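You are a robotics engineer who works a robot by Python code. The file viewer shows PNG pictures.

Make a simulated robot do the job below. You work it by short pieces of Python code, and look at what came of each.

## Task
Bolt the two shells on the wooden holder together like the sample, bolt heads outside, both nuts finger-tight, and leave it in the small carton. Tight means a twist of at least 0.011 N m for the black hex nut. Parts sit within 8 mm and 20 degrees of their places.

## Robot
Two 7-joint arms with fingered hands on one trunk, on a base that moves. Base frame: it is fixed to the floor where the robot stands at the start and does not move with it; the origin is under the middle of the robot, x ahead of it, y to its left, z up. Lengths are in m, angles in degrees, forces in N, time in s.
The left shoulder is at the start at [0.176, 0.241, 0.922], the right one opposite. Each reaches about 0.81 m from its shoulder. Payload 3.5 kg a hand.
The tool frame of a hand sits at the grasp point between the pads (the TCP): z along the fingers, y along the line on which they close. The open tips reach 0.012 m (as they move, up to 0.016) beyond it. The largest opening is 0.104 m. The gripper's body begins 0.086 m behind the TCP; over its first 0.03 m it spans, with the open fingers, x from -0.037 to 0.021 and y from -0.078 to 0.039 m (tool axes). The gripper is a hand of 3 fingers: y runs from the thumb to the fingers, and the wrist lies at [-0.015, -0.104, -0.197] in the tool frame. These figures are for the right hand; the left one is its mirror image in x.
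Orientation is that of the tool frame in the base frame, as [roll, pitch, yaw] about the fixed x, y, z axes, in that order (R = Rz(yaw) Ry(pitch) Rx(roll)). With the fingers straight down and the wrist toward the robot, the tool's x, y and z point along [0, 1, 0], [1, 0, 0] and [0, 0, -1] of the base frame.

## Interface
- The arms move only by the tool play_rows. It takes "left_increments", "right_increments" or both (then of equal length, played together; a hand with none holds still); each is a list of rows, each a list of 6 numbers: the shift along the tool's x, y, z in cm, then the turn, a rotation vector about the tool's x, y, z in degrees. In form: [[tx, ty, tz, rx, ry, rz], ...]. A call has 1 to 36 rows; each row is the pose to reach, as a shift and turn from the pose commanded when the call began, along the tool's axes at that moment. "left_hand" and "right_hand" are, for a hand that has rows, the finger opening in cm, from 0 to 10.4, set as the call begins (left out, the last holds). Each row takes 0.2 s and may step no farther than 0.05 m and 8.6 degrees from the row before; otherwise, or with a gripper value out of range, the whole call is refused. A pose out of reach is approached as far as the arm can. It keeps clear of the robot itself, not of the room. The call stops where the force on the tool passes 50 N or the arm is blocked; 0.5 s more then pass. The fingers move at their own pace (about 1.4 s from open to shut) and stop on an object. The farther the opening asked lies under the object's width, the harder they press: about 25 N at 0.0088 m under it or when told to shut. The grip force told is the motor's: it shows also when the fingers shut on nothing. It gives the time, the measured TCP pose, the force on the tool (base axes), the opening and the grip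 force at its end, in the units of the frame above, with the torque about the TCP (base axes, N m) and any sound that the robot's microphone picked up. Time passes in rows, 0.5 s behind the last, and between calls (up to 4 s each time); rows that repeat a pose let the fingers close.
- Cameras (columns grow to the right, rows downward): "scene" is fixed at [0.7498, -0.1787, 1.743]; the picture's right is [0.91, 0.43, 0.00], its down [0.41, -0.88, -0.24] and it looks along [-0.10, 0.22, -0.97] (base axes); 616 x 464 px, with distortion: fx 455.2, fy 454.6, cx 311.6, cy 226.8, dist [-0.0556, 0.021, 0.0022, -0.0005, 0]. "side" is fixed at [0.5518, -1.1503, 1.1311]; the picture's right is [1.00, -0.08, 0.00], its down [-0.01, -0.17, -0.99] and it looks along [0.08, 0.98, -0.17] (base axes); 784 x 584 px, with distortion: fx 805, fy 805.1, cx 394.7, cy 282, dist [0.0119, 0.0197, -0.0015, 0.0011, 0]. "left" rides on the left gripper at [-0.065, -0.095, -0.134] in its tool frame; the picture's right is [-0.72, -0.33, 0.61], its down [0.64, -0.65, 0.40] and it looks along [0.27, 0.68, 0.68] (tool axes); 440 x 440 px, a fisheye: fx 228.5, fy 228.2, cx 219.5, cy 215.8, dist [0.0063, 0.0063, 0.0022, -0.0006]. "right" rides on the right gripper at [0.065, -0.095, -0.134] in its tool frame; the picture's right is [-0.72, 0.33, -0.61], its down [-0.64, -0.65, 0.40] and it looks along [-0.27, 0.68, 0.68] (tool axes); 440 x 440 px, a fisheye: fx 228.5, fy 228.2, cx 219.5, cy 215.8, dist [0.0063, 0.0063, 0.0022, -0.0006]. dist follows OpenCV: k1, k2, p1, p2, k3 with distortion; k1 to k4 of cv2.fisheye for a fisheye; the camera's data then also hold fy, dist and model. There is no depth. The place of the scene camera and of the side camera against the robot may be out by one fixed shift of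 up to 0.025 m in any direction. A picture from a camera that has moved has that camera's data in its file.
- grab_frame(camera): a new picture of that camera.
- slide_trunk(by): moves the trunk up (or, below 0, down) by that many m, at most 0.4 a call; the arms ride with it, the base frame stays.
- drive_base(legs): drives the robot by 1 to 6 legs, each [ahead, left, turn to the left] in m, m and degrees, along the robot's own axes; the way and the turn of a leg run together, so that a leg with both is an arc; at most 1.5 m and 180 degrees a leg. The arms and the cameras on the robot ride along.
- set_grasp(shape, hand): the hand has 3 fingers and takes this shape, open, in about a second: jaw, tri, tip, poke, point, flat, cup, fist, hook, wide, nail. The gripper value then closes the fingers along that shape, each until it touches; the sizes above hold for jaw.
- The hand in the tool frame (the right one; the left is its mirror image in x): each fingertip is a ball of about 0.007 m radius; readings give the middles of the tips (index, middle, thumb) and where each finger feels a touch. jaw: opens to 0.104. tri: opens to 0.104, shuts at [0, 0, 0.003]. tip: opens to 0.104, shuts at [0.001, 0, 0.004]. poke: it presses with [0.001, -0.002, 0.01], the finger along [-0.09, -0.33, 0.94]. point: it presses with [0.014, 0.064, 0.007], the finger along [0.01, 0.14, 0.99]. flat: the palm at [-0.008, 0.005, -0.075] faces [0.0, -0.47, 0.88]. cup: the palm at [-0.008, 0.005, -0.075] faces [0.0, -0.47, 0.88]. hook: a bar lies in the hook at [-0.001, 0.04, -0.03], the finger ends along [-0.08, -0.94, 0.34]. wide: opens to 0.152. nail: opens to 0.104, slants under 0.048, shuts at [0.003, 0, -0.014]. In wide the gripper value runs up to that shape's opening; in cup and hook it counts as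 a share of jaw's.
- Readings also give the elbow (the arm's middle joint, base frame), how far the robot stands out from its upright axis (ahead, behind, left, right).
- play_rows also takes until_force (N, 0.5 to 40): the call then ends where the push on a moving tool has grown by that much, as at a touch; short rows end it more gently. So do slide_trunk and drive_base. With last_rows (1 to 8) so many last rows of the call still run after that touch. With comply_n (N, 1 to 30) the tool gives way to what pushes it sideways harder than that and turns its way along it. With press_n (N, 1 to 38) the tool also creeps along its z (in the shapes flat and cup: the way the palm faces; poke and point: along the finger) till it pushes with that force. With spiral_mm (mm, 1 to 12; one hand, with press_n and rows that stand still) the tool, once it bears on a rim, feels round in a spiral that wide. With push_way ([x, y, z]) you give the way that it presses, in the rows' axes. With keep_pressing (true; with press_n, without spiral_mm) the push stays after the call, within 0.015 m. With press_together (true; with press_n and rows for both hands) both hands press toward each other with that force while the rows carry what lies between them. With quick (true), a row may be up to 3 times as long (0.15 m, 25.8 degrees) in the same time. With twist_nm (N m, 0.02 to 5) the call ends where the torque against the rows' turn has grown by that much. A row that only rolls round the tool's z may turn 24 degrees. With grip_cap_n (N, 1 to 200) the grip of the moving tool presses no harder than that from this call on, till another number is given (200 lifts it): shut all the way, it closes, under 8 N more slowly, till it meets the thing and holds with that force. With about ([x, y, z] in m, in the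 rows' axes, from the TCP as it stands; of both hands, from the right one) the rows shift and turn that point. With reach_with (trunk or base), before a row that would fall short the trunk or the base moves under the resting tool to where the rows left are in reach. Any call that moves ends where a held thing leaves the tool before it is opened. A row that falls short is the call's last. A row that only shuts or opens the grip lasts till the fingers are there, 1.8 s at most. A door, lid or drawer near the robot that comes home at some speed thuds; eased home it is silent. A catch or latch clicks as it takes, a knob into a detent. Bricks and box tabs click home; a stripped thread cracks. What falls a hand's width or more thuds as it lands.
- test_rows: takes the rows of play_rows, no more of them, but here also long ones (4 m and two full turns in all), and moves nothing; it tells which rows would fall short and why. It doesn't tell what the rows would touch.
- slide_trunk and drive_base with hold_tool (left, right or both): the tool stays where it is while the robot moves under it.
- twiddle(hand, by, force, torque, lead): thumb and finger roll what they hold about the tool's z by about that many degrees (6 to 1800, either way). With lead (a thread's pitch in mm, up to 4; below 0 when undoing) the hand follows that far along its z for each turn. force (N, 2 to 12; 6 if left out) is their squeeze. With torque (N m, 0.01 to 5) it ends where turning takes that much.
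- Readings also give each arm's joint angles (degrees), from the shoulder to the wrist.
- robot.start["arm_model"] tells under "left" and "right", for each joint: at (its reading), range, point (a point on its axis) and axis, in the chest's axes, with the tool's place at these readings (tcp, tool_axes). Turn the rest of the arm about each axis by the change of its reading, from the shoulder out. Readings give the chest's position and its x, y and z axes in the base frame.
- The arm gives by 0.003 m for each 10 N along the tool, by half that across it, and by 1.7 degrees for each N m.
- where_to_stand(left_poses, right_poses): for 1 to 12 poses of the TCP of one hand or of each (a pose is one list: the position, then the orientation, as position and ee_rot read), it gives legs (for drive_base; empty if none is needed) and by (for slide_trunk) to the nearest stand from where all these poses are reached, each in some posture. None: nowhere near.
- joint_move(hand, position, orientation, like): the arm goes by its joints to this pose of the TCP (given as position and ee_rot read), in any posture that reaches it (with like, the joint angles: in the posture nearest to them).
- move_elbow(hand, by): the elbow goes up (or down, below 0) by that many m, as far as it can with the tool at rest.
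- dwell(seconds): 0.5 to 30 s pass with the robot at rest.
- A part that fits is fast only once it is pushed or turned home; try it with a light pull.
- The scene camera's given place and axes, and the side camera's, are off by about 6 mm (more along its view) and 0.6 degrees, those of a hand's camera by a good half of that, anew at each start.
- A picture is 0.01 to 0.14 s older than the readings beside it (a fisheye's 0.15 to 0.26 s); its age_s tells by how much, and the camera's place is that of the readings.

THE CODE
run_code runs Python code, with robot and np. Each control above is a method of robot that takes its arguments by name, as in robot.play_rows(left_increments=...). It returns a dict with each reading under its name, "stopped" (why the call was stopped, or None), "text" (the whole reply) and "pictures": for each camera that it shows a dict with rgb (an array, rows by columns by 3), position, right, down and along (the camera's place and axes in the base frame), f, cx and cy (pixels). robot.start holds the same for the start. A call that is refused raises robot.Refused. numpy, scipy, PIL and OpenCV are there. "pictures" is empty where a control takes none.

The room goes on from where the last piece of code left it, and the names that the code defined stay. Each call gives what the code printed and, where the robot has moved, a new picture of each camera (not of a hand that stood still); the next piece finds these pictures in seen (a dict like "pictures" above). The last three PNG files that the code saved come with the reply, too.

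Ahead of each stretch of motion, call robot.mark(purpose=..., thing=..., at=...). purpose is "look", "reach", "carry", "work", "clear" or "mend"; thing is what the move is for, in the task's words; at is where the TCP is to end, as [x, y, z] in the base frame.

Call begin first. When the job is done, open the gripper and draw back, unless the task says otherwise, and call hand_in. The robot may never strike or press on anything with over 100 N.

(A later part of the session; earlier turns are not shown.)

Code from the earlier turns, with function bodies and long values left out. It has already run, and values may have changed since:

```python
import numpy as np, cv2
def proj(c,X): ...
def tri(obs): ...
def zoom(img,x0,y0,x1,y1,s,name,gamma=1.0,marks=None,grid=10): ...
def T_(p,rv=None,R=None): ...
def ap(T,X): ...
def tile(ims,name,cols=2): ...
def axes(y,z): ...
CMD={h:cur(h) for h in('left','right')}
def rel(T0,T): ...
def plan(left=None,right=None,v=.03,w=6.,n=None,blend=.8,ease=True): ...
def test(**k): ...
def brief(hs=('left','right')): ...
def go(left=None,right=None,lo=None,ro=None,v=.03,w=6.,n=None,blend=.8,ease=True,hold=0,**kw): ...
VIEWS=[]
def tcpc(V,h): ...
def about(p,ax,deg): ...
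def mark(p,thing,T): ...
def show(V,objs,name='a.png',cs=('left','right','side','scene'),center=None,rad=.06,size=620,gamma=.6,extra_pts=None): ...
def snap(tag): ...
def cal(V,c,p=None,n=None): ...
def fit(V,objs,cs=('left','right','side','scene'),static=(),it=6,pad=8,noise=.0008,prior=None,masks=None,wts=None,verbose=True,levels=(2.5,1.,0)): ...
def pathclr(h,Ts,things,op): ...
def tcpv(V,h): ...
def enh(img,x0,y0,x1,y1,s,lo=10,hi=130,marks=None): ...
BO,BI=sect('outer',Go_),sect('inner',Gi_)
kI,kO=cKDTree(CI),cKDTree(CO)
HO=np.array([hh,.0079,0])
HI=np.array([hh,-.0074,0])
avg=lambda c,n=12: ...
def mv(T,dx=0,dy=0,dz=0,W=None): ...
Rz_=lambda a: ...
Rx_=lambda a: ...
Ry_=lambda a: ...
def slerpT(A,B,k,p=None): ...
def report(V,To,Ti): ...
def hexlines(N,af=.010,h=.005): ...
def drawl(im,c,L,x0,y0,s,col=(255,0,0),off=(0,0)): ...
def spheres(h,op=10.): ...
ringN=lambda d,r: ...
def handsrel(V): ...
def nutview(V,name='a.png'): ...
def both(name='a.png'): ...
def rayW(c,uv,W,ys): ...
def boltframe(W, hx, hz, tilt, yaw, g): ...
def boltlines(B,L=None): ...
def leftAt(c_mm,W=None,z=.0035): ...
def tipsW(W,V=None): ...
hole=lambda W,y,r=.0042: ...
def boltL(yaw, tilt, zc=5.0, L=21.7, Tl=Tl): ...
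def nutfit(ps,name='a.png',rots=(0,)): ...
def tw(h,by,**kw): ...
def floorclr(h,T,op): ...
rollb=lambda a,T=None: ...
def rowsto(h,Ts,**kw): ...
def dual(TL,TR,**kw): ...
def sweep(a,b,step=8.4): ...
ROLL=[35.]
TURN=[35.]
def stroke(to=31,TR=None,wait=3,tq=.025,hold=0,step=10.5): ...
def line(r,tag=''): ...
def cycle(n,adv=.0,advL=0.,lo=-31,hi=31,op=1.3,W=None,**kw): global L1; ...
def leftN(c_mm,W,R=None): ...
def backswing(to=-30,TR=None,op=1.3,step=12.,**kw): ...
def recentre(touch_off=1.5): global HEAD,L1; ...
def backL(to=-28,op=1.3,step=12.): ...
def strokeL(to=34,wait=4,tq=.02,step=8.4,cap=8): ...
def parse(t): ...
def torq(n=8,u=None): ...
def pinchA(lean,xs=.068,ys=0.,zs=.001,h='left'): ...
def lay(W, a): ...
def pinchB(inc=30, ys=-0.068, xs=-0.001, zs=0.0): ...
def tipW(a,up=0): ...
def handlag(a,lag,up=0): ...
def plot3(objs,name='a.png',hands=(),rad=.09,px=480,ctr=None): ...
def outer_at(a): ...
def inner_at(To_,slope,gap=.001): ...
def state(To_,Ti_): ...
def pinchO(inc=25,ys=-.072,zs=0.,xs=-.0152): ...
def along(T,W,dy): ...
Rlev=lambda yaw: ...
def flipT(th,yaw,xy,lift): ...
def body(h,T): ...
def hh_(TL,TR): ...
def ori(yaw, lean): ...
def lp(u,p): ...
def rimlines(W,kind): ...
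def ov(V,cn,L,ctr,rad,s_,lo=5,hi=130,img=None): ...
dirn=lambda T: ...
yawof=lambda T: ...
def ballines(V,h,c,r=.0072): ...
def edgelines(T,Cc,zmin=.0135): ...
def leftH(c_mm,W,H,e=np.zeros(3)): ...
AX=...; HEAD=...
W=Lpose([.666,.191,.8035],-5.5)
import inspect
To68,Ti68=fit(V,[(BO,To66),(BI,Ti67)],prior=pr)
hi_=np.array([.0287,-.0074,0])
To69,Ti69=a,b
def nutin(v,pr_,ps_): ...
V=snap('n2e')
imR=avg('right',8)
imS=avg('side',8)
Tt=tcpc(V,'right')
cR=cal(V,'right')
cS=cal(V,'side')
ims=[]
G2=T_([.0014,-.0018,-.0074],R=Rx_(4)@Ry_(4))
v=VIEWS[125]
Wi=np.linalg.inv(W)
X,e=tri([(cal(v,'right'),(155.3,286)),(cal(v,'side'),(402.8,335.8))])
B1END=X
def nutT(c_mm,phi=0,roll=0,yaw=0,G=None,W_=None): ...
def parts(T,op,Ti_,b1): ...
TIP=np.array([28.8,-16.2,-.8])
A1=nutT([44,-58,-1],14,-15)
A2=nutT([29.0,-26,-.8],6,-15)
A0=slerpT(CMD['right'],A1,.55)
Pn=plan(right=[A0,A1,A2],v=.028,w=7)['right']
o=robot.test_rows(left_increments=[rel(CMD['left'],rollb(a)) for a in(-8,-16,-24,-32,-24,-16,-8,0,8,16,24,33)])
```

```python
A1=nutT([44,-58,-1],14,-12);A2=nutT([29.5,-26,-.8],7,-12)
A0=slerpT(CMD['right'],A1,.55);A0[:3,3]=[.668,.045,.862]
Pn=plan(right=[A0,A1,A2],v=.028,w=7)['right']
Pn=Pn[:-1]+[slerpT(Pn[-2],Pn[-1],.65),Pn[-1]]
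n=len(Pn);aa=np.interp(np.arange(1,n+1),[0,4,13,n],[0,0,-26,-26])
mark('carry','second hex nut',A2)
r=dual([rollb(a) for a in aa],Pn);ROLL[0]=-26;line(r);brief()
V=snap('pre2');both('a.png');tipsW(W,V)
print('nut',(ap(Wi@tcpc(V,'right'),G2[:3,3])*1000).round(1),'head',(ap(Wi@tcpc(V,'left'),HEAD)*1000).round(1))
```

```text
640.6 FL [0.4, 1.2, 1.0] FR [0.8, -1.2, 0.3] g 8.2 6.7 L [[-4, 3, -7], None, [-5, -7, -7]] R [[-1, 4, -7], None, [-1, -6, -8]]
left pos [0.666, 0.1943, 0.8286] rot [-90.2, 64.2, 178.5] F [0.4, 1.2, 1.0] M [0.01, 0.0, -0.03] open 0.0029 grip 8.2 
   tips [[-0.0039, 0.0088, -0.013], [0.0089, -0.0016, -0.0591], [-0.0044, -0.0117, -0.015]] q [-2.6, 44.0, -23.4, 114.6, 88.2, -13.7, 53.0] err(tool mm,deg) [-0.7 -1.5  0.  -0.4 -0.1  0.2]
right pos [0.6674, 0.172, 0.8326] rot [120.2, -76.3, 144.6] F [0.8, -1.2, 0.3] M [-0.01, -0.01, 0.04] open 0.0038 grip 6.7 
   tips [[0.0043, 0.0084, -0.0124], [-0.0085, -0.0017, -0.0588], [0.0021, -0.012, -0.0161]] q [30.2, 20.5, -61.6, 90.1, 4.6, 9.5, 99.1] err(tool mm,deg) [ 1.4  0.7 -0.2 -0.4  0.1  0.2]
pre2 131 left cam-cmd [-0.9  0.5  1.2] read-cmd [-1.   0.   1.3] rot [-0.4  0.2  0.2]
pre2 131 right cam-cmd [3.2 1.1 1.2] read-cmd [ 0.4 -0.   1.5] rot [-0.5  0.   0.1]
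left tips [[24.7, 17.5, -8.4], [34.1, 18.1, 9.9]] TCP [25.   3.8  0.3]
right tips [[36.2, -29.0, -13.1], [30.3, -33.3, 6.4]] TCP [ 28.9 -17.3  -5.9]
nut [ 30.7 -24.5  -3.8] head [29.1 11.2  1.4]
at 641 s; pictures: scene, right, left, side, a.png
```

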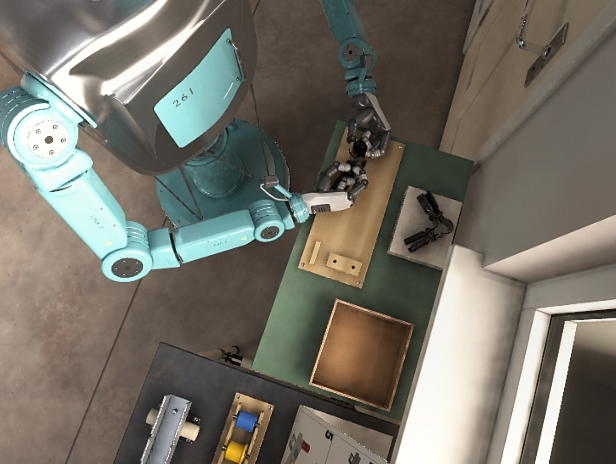

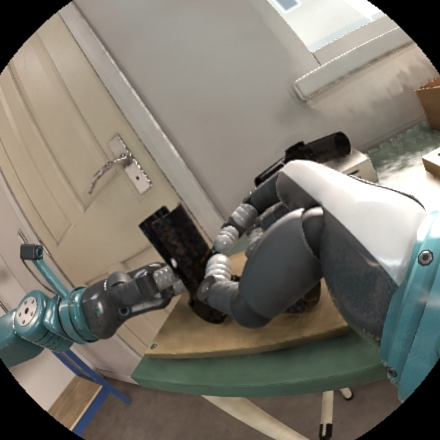

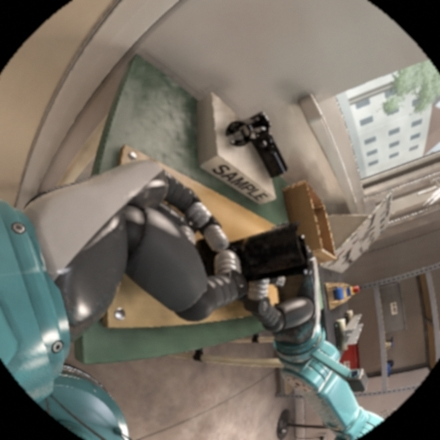

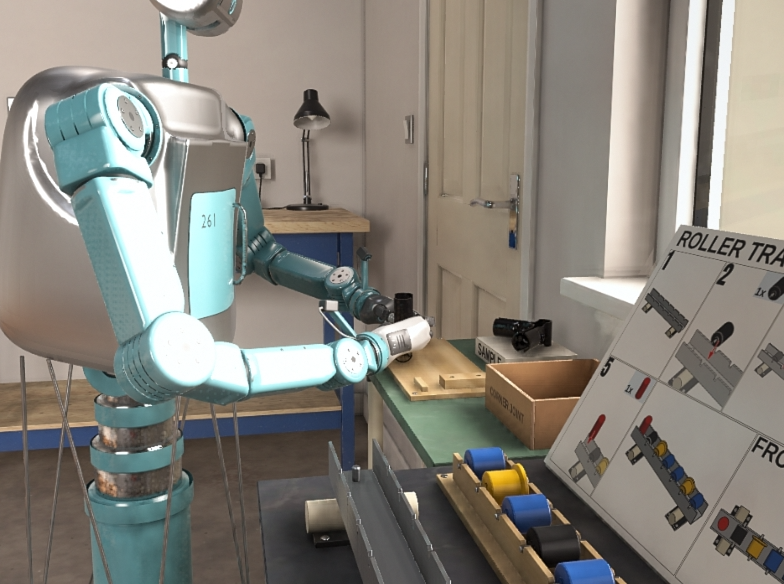

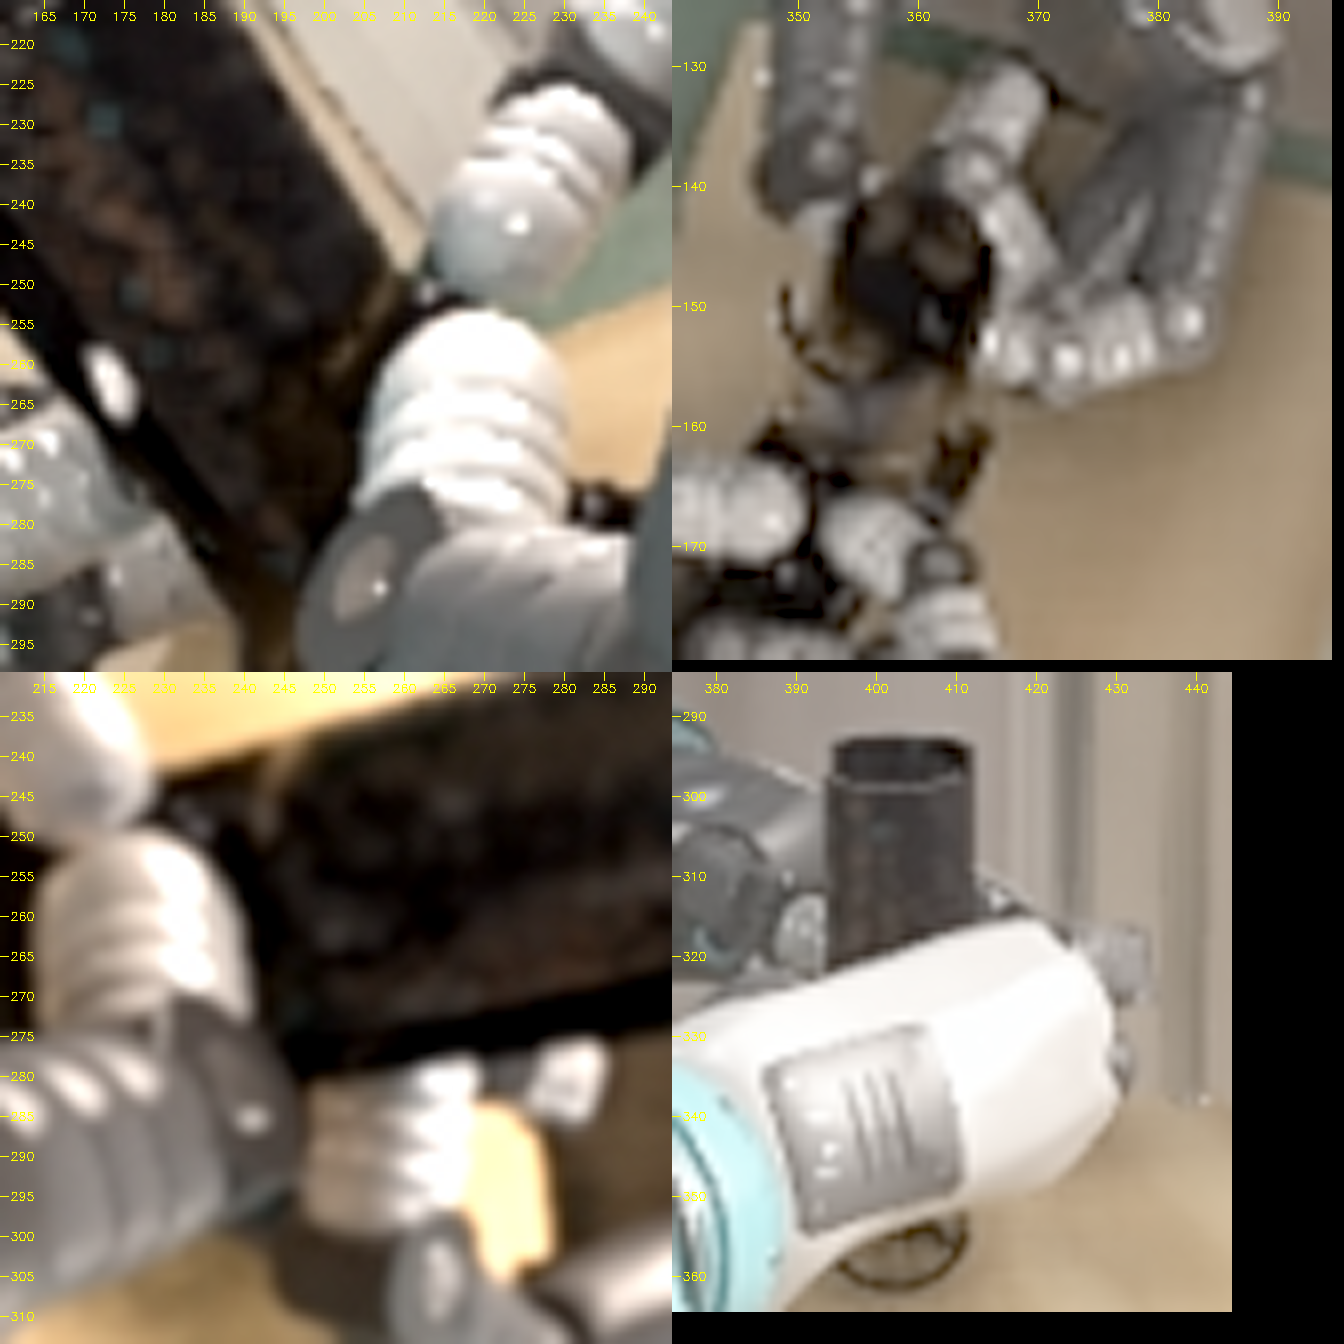

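```python
pr3=[.1,.05,.05,.1,.3,.3]+[.02,.01,.01,.005,.005,.005]
for yaw,pit,rl in((0,-6,0),(8,-10,0),(-8,-10,0)):
    T0=Ti68@about(hi_,np.array([1.,0,0]),yaw)@about(hi_,np.array([0,0,1.]),pit)@about(hi_,np.array([0,1.,0]),rl)
    a,b=fit(V,[(BO,To69),(BI,T0)],prior=pr3,levels=(1.5,.7,0));state(a,b)
To70,Ti70=a,b
show(V,[ap(To70,BO),ap(Ti70,BI)],rad=.075,size=700)
imR=avg('right',16);imC=avg('scene',16)
tile([enh(imR,175,230,235,290,12,0,70),enh(imC,340,145,375,180,20,0,110)],'b.png',2)
```

```text
fit 231.4 moved [ 0.8 -0.9 -0.3 -1.5  0.2 -0.4  1.  -7.8  4.4 -3.8  1.4  4.7] cam offs [ 1.5  0.3  0.3 -1.3 -0.3 -0.7]
rel [-0.5 -0.1  0.2 -4.   2.3 -1.2]
O [[-0.007, 0.111, -0.994, 0.665], [-0.005, 0.994, 0.111, 0.187], [1.0, 0.006, -0.007, 0.804]]
I [[0.029, 0.18, -0.983, 0.663], [-0.032, 0.983, 0.179, 0.186], [0.999, 0.026, 0.034, 0.799]]
inner hole in outer [23.3 -9.5  1.8] min z 0.7 13.4
fit 253.0 moved [ 0.7 -0.8  0.4 -2.9  0.3 -0.4  0.7 -3.5  2.8 -8.5 -2.9  3.4] cam offs [ 1.3  0.2  0.2 -1.6 -0.4 -0.8]
rel [-0.4  0.5 -0.3  0.  -1.5 -6.9]
O [[-0.005, 0.14, -0.99, 0.665], [-0.004, 0.99, 0.14, 0.187], [1.0, 0.005, -0.005, 0.804]]
I [[-0.048, 0.136, -0.989, 0.668], [-0.12, 0.983, 0.141, 0.192], [0.992, 0.126, -0.031, 0.8]]
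inner hole in outer [23.8 -5.4 -1.9] min z 0.6 6.7
fit 229.4 moved [ 0.7 -0.7 -0.3 -1.6  0.1 -0.5  2.7 -7.9  0.9  2.6  2.   8.7] cam offs [ 1.6  0.3  0.2 -1.3 -0.3 -0.7]
rel [-0.5 -0.1  0.2 -4.4  2.5 -0.7]
O [[-0.008, 0.114, -0.993, 0.665], [-0.007, 0.993, 0.114, 0.187], [1.0, 0.008, -0.007, 0.804]]
I [[0.034, 0.19, -0.981, 0.663], [-0.026, 0.982, 0.189, 0.186], [0.999, 0.019, 0.038, 0.798]]
inner hole in outer [23.3 -9.1  1.3] min z 0.5 13.8
at 641 s; pictures: a.png, b.png
```

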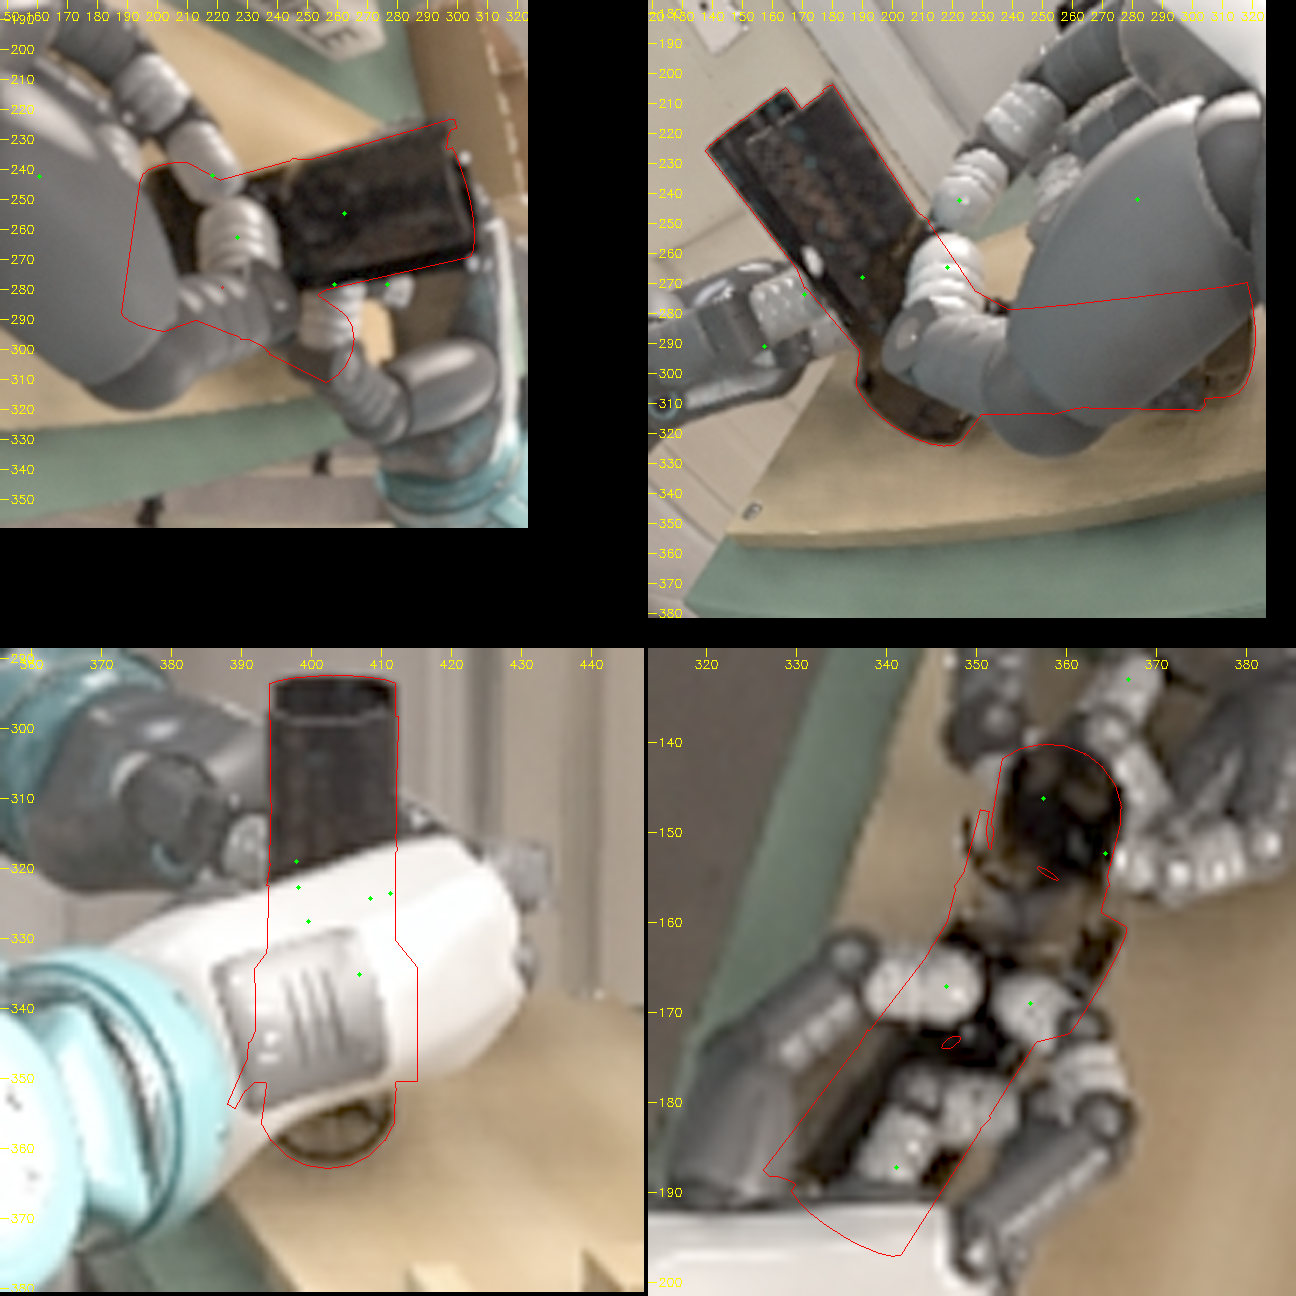

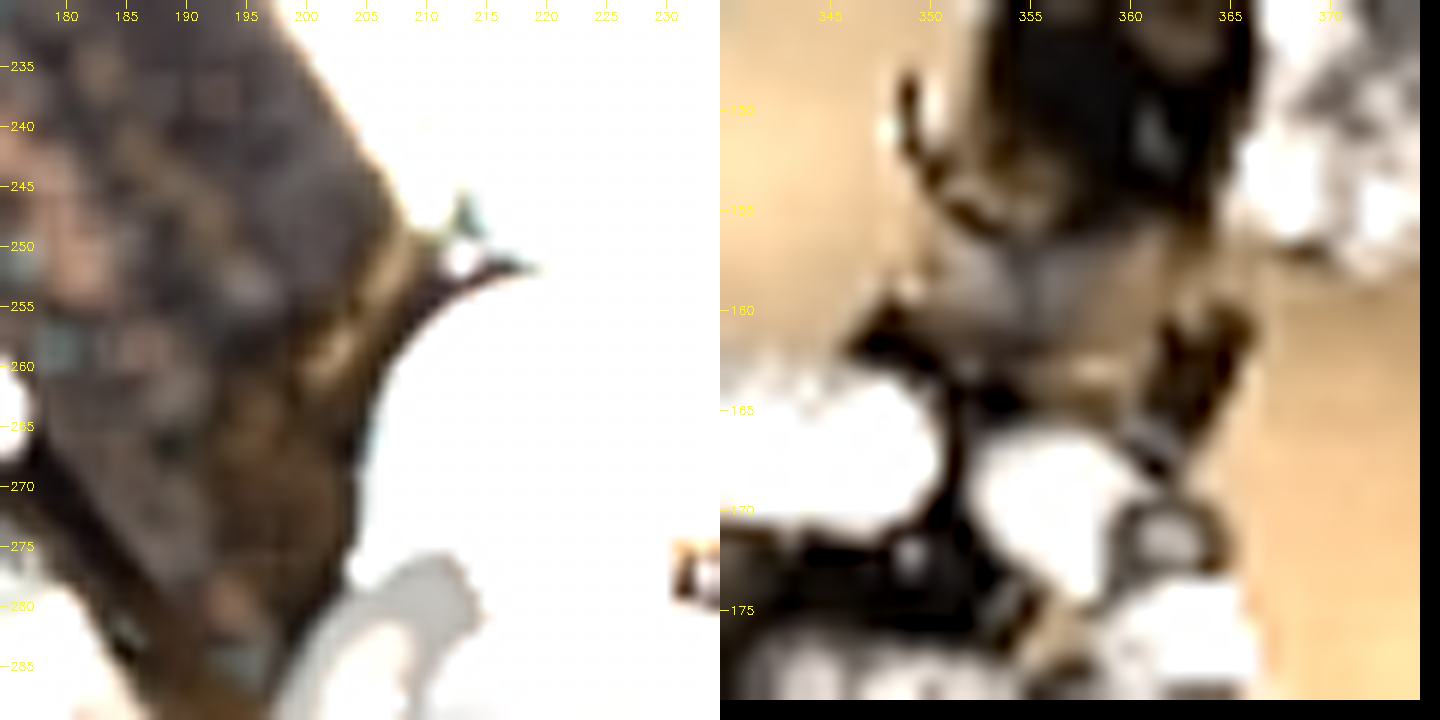

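```python
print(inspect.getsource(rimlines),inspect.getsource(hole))
Bm=tcpv(V,'left')@T_(HEAD+[0,0,.003],R=np.eye(3))
print('tip',(ap(Wi@Bm,np.array([0,0,.025]))*1000).round(1))
L=boltlines(Bm)+rimlines(Ti70,'I') if False else boltlines(Bm)
imS=avg('side',12);imL=avg('left',12)
for cn in('right','scene','side','left'):print(cn,proj(cal(V,cn),ap(W,TIP/1000)).round(1))
ims=ov(V,'right',L,ap(W,TIP/1000),26,13,0,60,imR)+ov(V,'scene',L,ap(W,TIP/1000),17,20,0,130,imC)
tile(ims,'a.png',2)
tile([enh(imR,130,195,200,265,10,0,110),enh(imS,385,285,420,325,18,0,110),enh(imL,270,210,330,290,9,0,110),enh(cal(VIEWS[130],'scene')['rgb'],340,140,375,180,18,0,130)],'b.png',2)
```

```text
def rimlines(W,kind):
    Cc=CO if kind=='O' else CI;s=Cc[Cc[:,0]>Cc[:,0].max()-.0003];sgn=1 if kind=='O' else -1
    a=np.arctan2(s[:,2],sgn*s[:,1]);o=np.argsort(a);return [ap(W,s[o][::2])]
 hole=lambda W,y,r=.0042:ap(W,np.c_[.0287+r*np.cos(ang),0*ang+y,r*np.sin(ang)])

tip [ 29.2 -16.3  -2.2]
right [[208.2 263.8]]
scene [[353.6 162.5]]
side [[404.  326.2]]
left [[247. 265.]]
at 641 s; pictures: a.png, b.png
```

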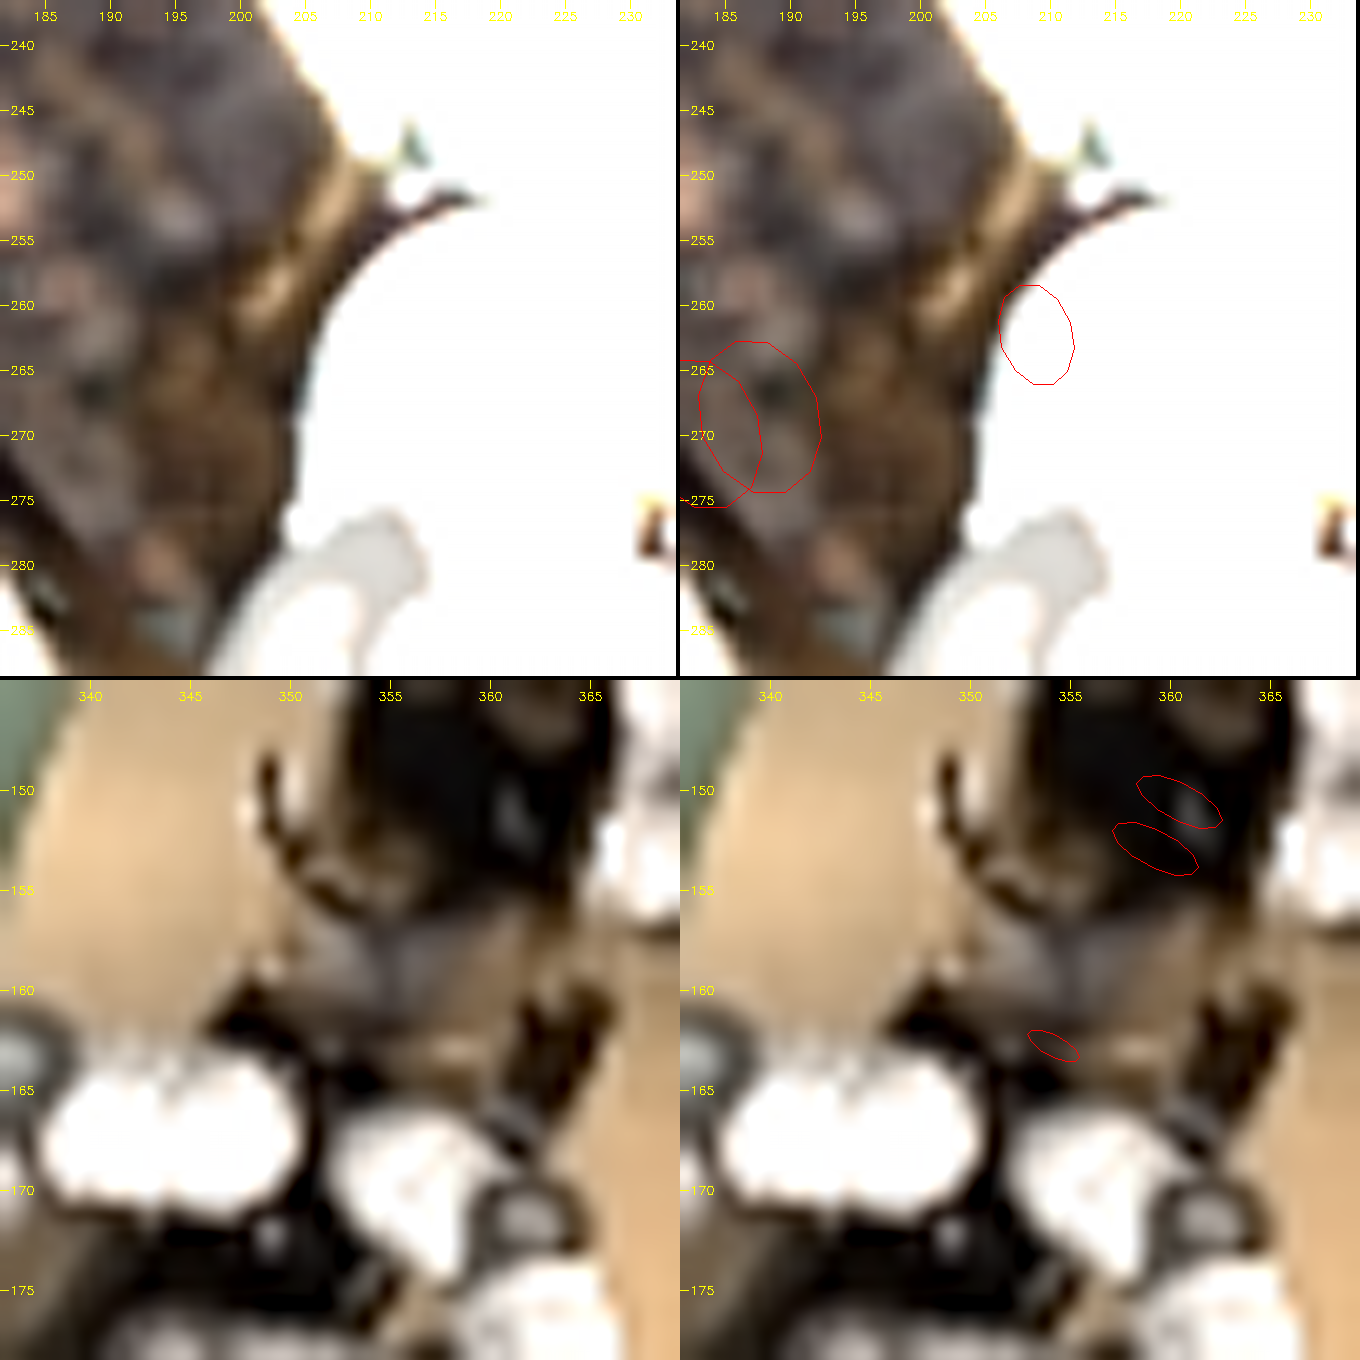

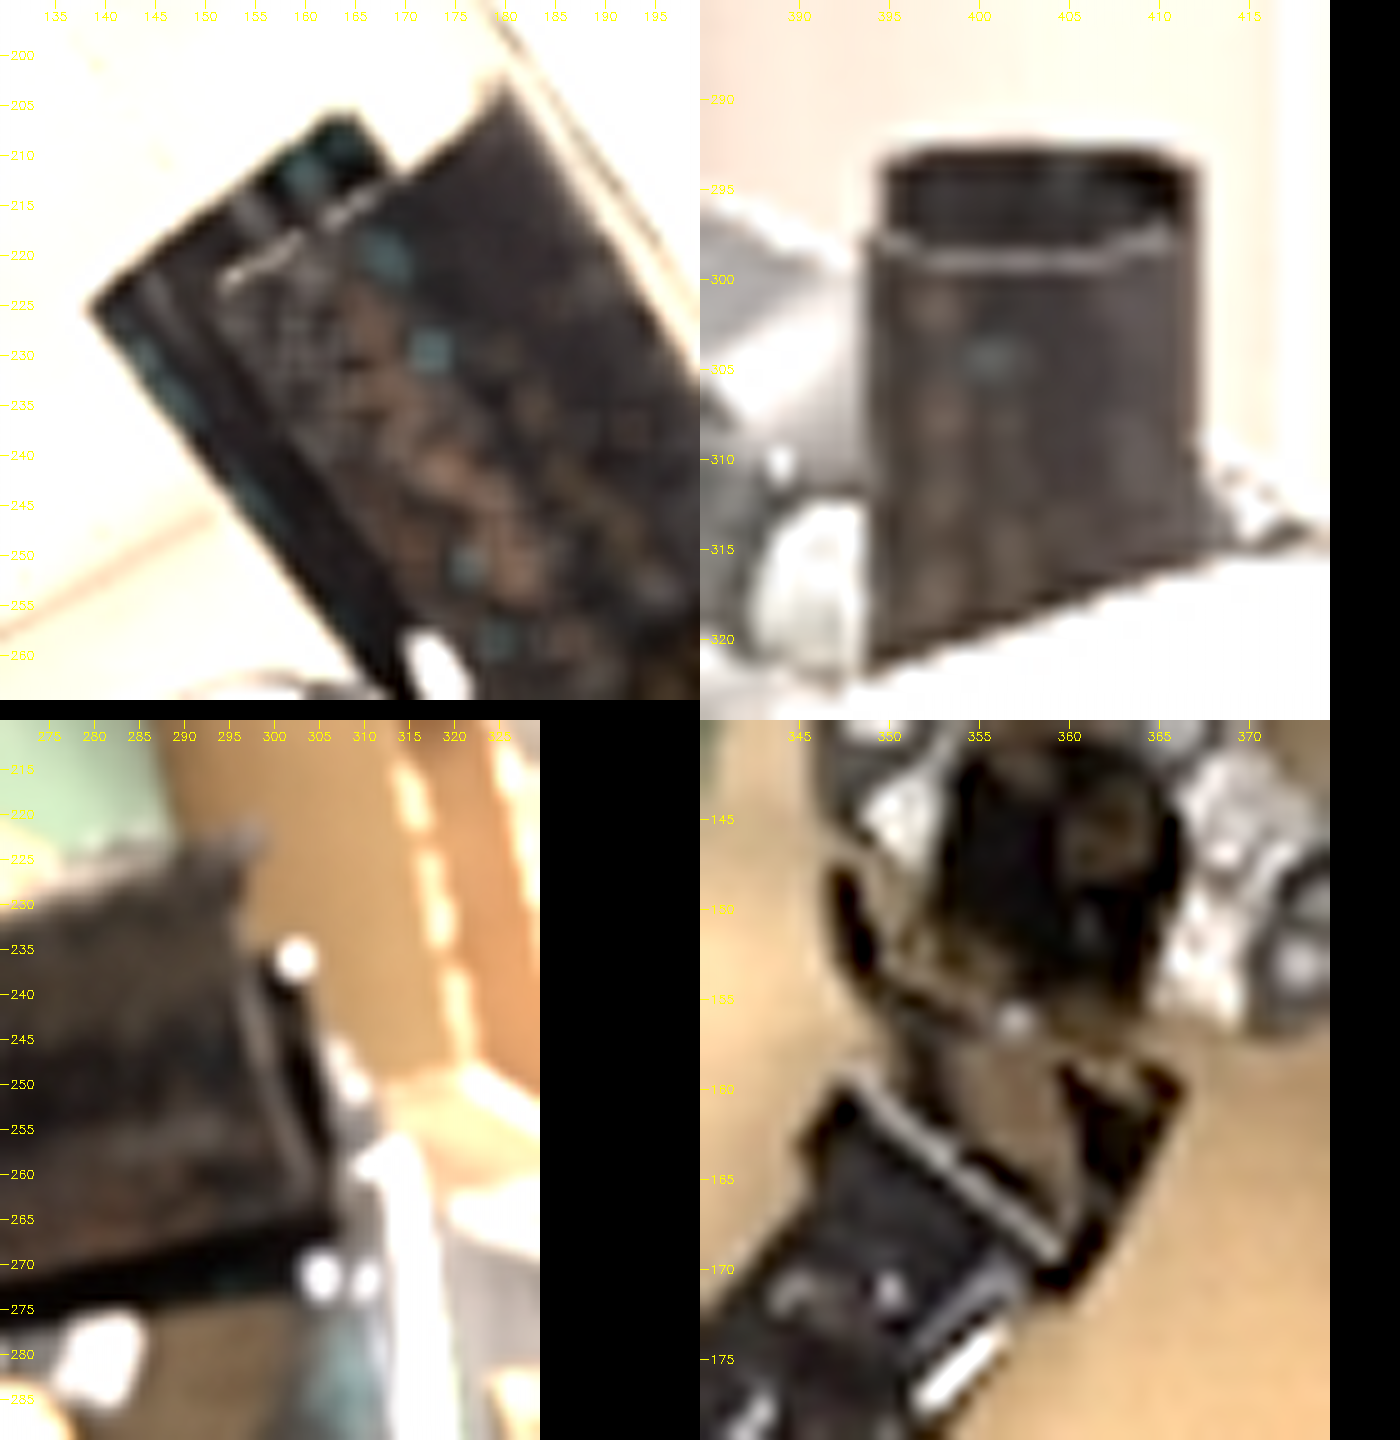

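```python
def W_(X):return (ap(Wi,X)*1000).round(1)
X,e=tri([(cal(V,'right'),(151,223)),(cal(V,'side'),(393.7,297.7)),(cal(V,'scene'),(348.8,148.3))]);print('near now',W_(X),e)
X,e=tri([(cal(V,'left'),(298,222)),(cal(V,'side'),(411.3,297.3))]);print('far now',W_(X),e)
X,e=tri([(cal(V,'right'),(138,225.5)),(cal(V,'side'),(394.5,293.3))]);print('outer near/back',W_(X),e)
v=VIEWS[130]
X,e=tri([(cal(v,'side'),(390.5,298.5)),(cal(v,'scene'),(347,147.5))]);print('near before',W_(X),e)
rI=rimlines(np.eye(4),'I')[0];print((rI[[0,len(rI)//2,-1]]*1000).round(1))
for nm,T in(('68',Ti68),('69',Ti69),('70',Ti70)):print(nm,W_(ap(T,rI[[0,len(rI)//2,-1]])).tolist())
L=rimlines(Ti70,'I')+rimlines(To70,'O')+[hole(Ti70,-.0074,.0035)]
c0=ap(Ti70,np.array([.055,-.007,0]))
tile([ov(V,'right',L,c0,50,7,0,110,imR)[1],ov(V,'side',L,c0,25,14,0,110,imS)[1],ov(V,'scene',L,c0,18,19,0,130,imC)[1],ov(V,'left',L,c0,50,7,0,110,imL)[1]],'a.png',2)
```

```text
near now [ 77.8 -13.9  16.3] [array([-0.5,  0.8]), array([ 0.1, -0.3]), array([0. , 0.3])]
far now [ 78.1  -1.4 -15.1] [array([-2.6,  3.5]), array([ 1.1, -1.4])]
outer near/back [81.7  2.6 15.2] [array([-0.2, -0.2]), array([0. , 0.1])]
near before [ 75.7 -12.9  21.4] [array([0.2, 0. ]), array([-0.2, -0.1])]
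[[ 81.8  -3.9 -13.3]
 [ 81.8 -15.8   0.2]
 [ 81.8  -4.8  15.1]]
68 [[78.1, -3.6, -14.1], [77.9, -15.3, -0.6], [78.2, -4.2, 14.2]]
69 [[80.2, -10.5, -4.5], [76.6, -18.8, 11.0], [75.2, -4.6, 22.7]]
70 [[76.1, -11.8, -13.5], [76.4, -22.3, 1.0], [77.2, -10.0, 14.8]]
at 641 s; pictures: a.png
```

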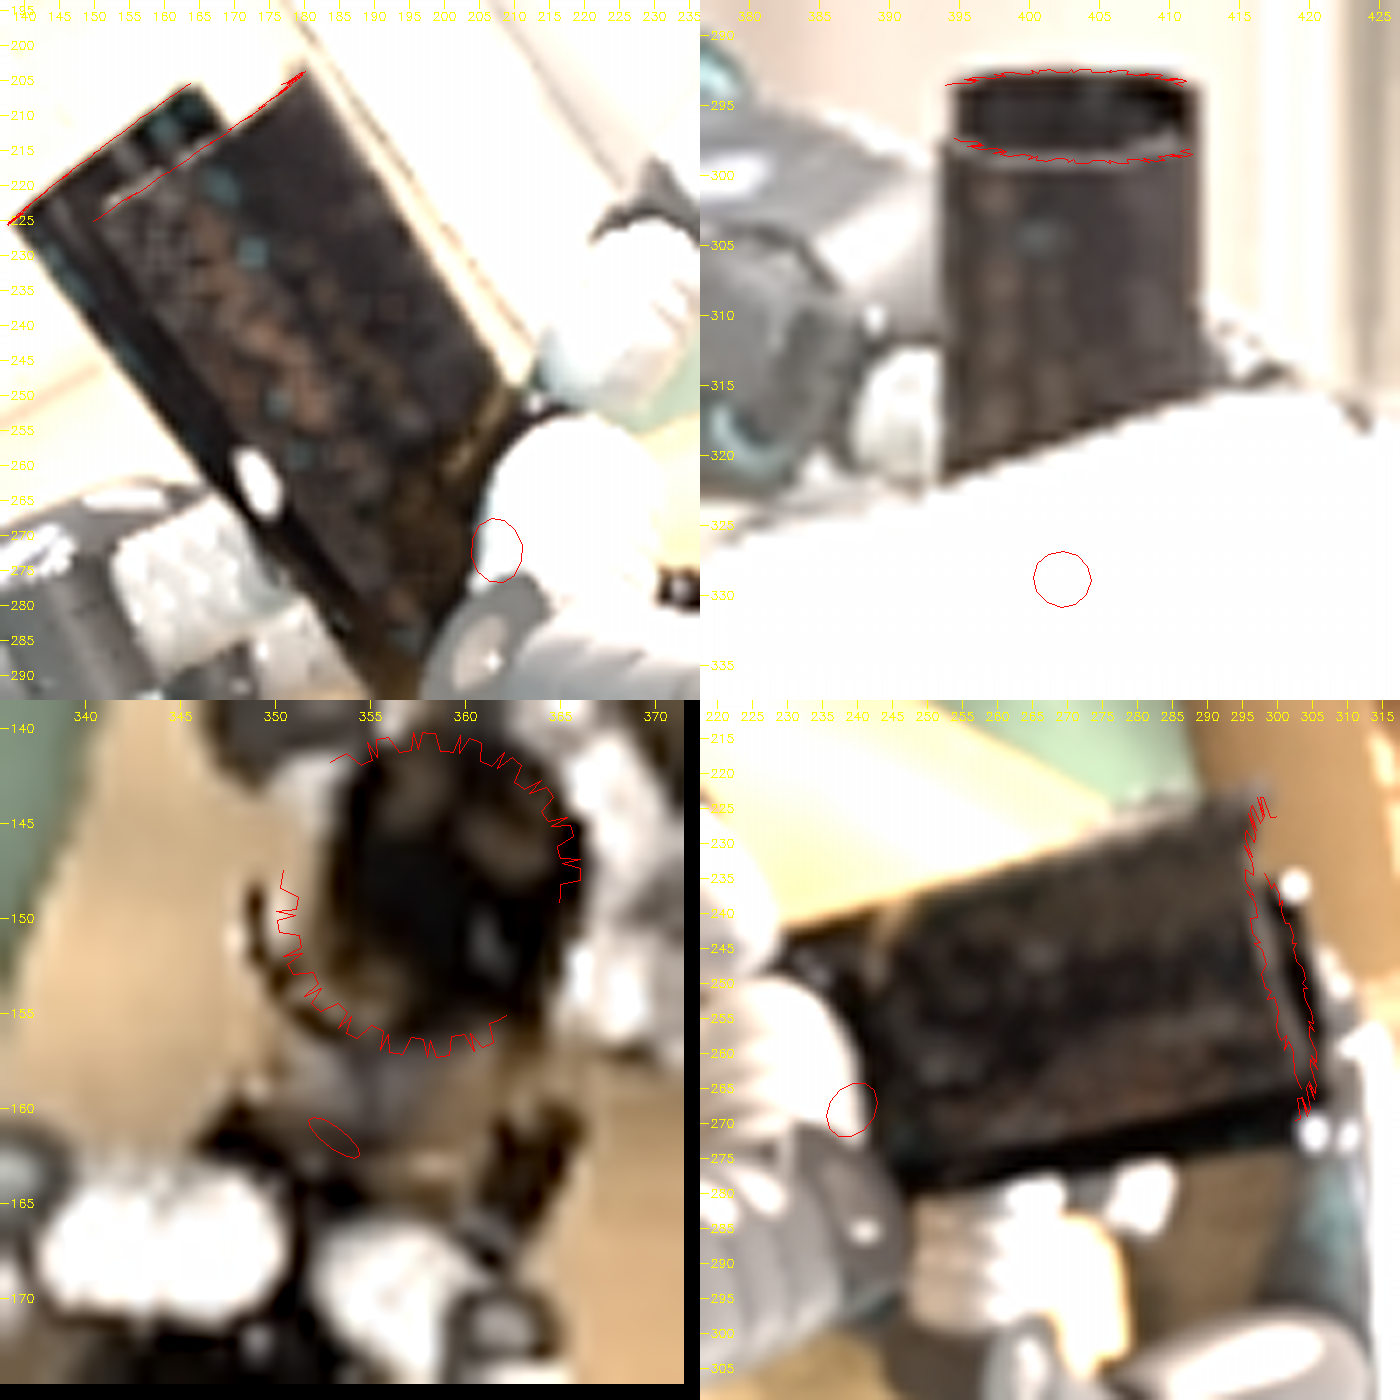

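```python
for k in range(52,71):
    if 'Ti%d'%k in globals():
        To_=globals().get('To%d'%k,None)
        j=k
        while To_ is None:j-=1;To_=globals().get('To%d'%j,None)
        Ti_=globals()['Ti%d'%k];M=np.linalg.inv(To_)@Ti_
        print(k,j,np.round(rel(To_,Ti_)[3:],1),'hole',(ap(M,HI)*1000).round(1),'top',(ap(M,rI[len(rI)//2])*1000).round(1),'hole1',(ap(M,np.array([.0074,-.0287,0]))*1000).round(1))
print([(i,v.get('tag')) for i,v in enumerate(VIEWS)][100:])
```

```text
52 52 [10.   3.8  7.2] hole [27.9 -1.7  2. ] top [81.4 -3.  -2.3] hole1 [  9.3 -25.3  -0.6]
53 53 [ 3.6  3.3 -3.7] hole [30.4 -1.3  0. ] top [ 82.8 -13.1  -3.5] hole1 [  7.8 -21.2   0.1]
54 54 [-1.1  4.1  6.3] hole [26.8 -3.3 -1. ] top [80.4 -5.9 -4.6] hole1 [  8.1 -26.8   0.9]
55 55 [-7.4 -0.2  1.5] hole [26.9 -4.8 -0.6] top [ 80.2 -11.7   0.7] hole1 [  6.1 -26.4   2.1]
56 56 [-3.2 -0.6 -0.3] hole [27.6 -2.1  0.5] top [ 80.6 -10.7   1.7] hole1 [  6.1 -23.3   1.4]
57 57 [-0.4  1.2  5.2] hole [26.6 -3.4  0.1] top [80.2 -6.9 -0.8] hole1 [  7.3 -26.5   0.7]
58 58 [3.2 4.7 1.8] hole [27.8 -3.7 -0.9] top [ 81.  -10.3  -5.5] hole1 [  7.2 -25.7  -0.4]
59 59 [2.5 5.7 1.5] hole [29.1 -4.  -0.4] top [ 82.1 -10.8  -5.8] hole1 [  8.4 -25.8   0.7]
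60 60 [14.7  1.3 -7.9] hole [ 24.  -11.4   3.9] top [ 75.4 -26.5  -0.2] hole1 [ -0.1 -29.   -0.6]
61 61 [11.4 -1.6 -4.3] hole [21.1 -9.   2.7] top [ 73.4 -21.3   2.3] hole1 [ -1.7 -28.2  -1.9]
62 62 [-2.   0.2 -4. ] hole [26.1 -9.9 -0.4] top [ 78.4 -22.   -0. ] hole1 [  3.3 -29.6   0.4]
63 63 [-0.8 -2.1  1.5] hole [23.5 -4.4 -1.6] top [ 76.8 -11.4   0.6] hole1 [  2.8 -26.3  -2.1]
64 64 [-2.2 -4.3  1.2] hole [21.9 -2.5 -1.1] top [75.  -9.7  3.3] hole1 [  1.1 -24.2  -1.8]
65 65 [-3.8 -4.   9.3] hole [21.3 -1.7 -1.5] top [74.9 -1.3  2.7] hole1 [  3.7 -26.2  -1.3]
66 66 [-3.7 -1.3 -4.1] hole [27.1 -3.9 -2.7] top [ 79.5 -15.9  -0.7] hole1 [  4.4 -23.6  -1.9]
67 66 [-1.2  0.7 -2.4] hole [27.7 -3.3 -1.6] top [ 80.4 -13.9  -1.9] hole1 [  5.5 -23.6  -0.9]
68 68 [-1.3  0.5 -1. ] hole [25.5 -4.  -1.9] top [ 78.4 -13.4  -2. ] hole1 [  3.8 -25.   -1.2]
69 69 [-14.4 -10.2  -5. ] hole [26.  -4.5 -2.5] top [ 77.2 -15.9   9.5] hole1 [  2.9 -23.7  -1.4]
70 70 [-4.4  2.5 -0.7] hole [23.3 -9.1  1.3] top [ 76.2 -18.2  -0.2] hole1 [  1.8 -30.    3.8]
[(100, 'pinch inner 2'), (101, 'inner lifted'), (102, 'inner squared'), (103, 'near hole 2'), (104, 'in outer hole 2'), (105, 'in outer hole 2b'), (106, 'squared again'), (107, 'through inner 2'), (108, 'bolt 2 in'), (109, 'unloaded'), (110, 'bolt 2 in b'), (111, 'unloaded b'), (112, 'twisted in'), (113, 'twisted in b'), (114, 'regrip open'), (115, 'twisted in c'), (116, 'inner released'), (117, 'pinch inner 3'), (118, 'inner lifted 3'), (119, 'inner on bolt'), (120, 'nail before head'), (121, 'bolt 2 home'), (122, 'inner rested'), (123, 'bolt 2 home b'), (124, 'c1'), (125, 'rel'), (126, 'n2'), (127, 'n2b'), (128, 'n2c'), (129, 'n2d'), (130, 'n2e'), (131, 'pre2')]
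at 641 s; pictures: none, as the robot has not moved
```

```python
A3=mv(CMD['right'],.5,-8,.8,W)
print(parts(A3,5,Ti70,B1END-W[:3,1]*.003))
mark('look','second bolt tip',A3)
r=go(right=A3,v=.004);line(r)
V=snap('see tip')
To71,Ti71=fit(V,[(BO,To70),(BI,Ti70)],prior=pr3,levels=(1.5,.7,0));state(To71,Ti71)
imR=avg('right',16);imC=avg('scene',16)
Bm=tcpv(V,'left')@T_(HEAD+[0,0,.003],R=np.eye(3));L=boltlines(Bm)+[hole(Ti71,-.0074,.0035)]
tile(ov(V,'right',L,ap(W,TIP/1000),26,13,0,70,imR)+ov(V,'scene',L,ap(W,TIP/1000),17,20,0,130,imC),'a.png',2)
```

```text
[13.0, 12.8, 9.4, 8.0]
t 641.9
  + left_touch : [[-0.0039, 0.0031, -0.0074], None, [-0.0036, -0.007, -0.008]]
  + right_touch : [[0.0007, 0.005, -0.0073], None, [-0.0004, -0.0053, -0.0081]]
  + right joints allow a turn about the tool's z of : [200.0, -90.0]
right pos [0.6665, 0.1659, 0.8331] rot [120.5, -76.2, 144.3] F [-1.3, 0.0, 0.3] M [0.02, 0.01, -0.04] open 0.0037 grip 7.4 
   tips [[0.0043, 0.0084, -0.0124], [-0.0085, -0.0017, -0.0588], [0.0021, -0.012, -0.0161]] q [30.2, 21.8, -61.6, 91.1, 4.9, 9.6, 99.3] err(tool mm,deg) [ 1.5  1.2  1.6 -0.4 -0.   0.1]
 641.9 FL [-0.2, 0.0, 1.5] FR [-1.3, 0.0, 0.3] g 7.8 7.4 L [[-4, 3, -7], None, [-4, -7, -8]] R [[1, 5, -7], None, [0, -5, -8]]
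see tip 132 left cam-cmd [-1.1  0.2  1.3] read-cmd [-1.1 -0.4  1.4] rot [-0.4  0.2  0.2]
see tip 132 right cam-cmd [1.7 2.2 1.5] read-cmd [1.  1.7 1.5] rot [-0.4 -0.   0.1]
fit 290.6 moved [ 0.1 -0.9  0.2  0.2  0.1 -0.1 -0.2 -2.1  0.5  0.   0.2 -1.9] cam offs [ 1.1  0.2  0.2 -0.4 -0.4 -0.7]
rel [-0.5 -0.2  0.2 -4.6  2.6 -2.8]
O [[-0.007, 0.111, -0.994, 0.665], [-0.009, 0.994, 0.111, 0.187], [1.0, 0.01, -0.006, 0.804]]
I [[0.03, 0.191, -0.981, 0.663], [-0.064, 0.98, 0.188, 0.185], [0.997, 0.057, 0.042, 0.799]]
inner hole in outer [ 23.5 -10.3   1.7] min z 0.5 11.3
at 642 s; pictures: scene, right, side, a.png
```

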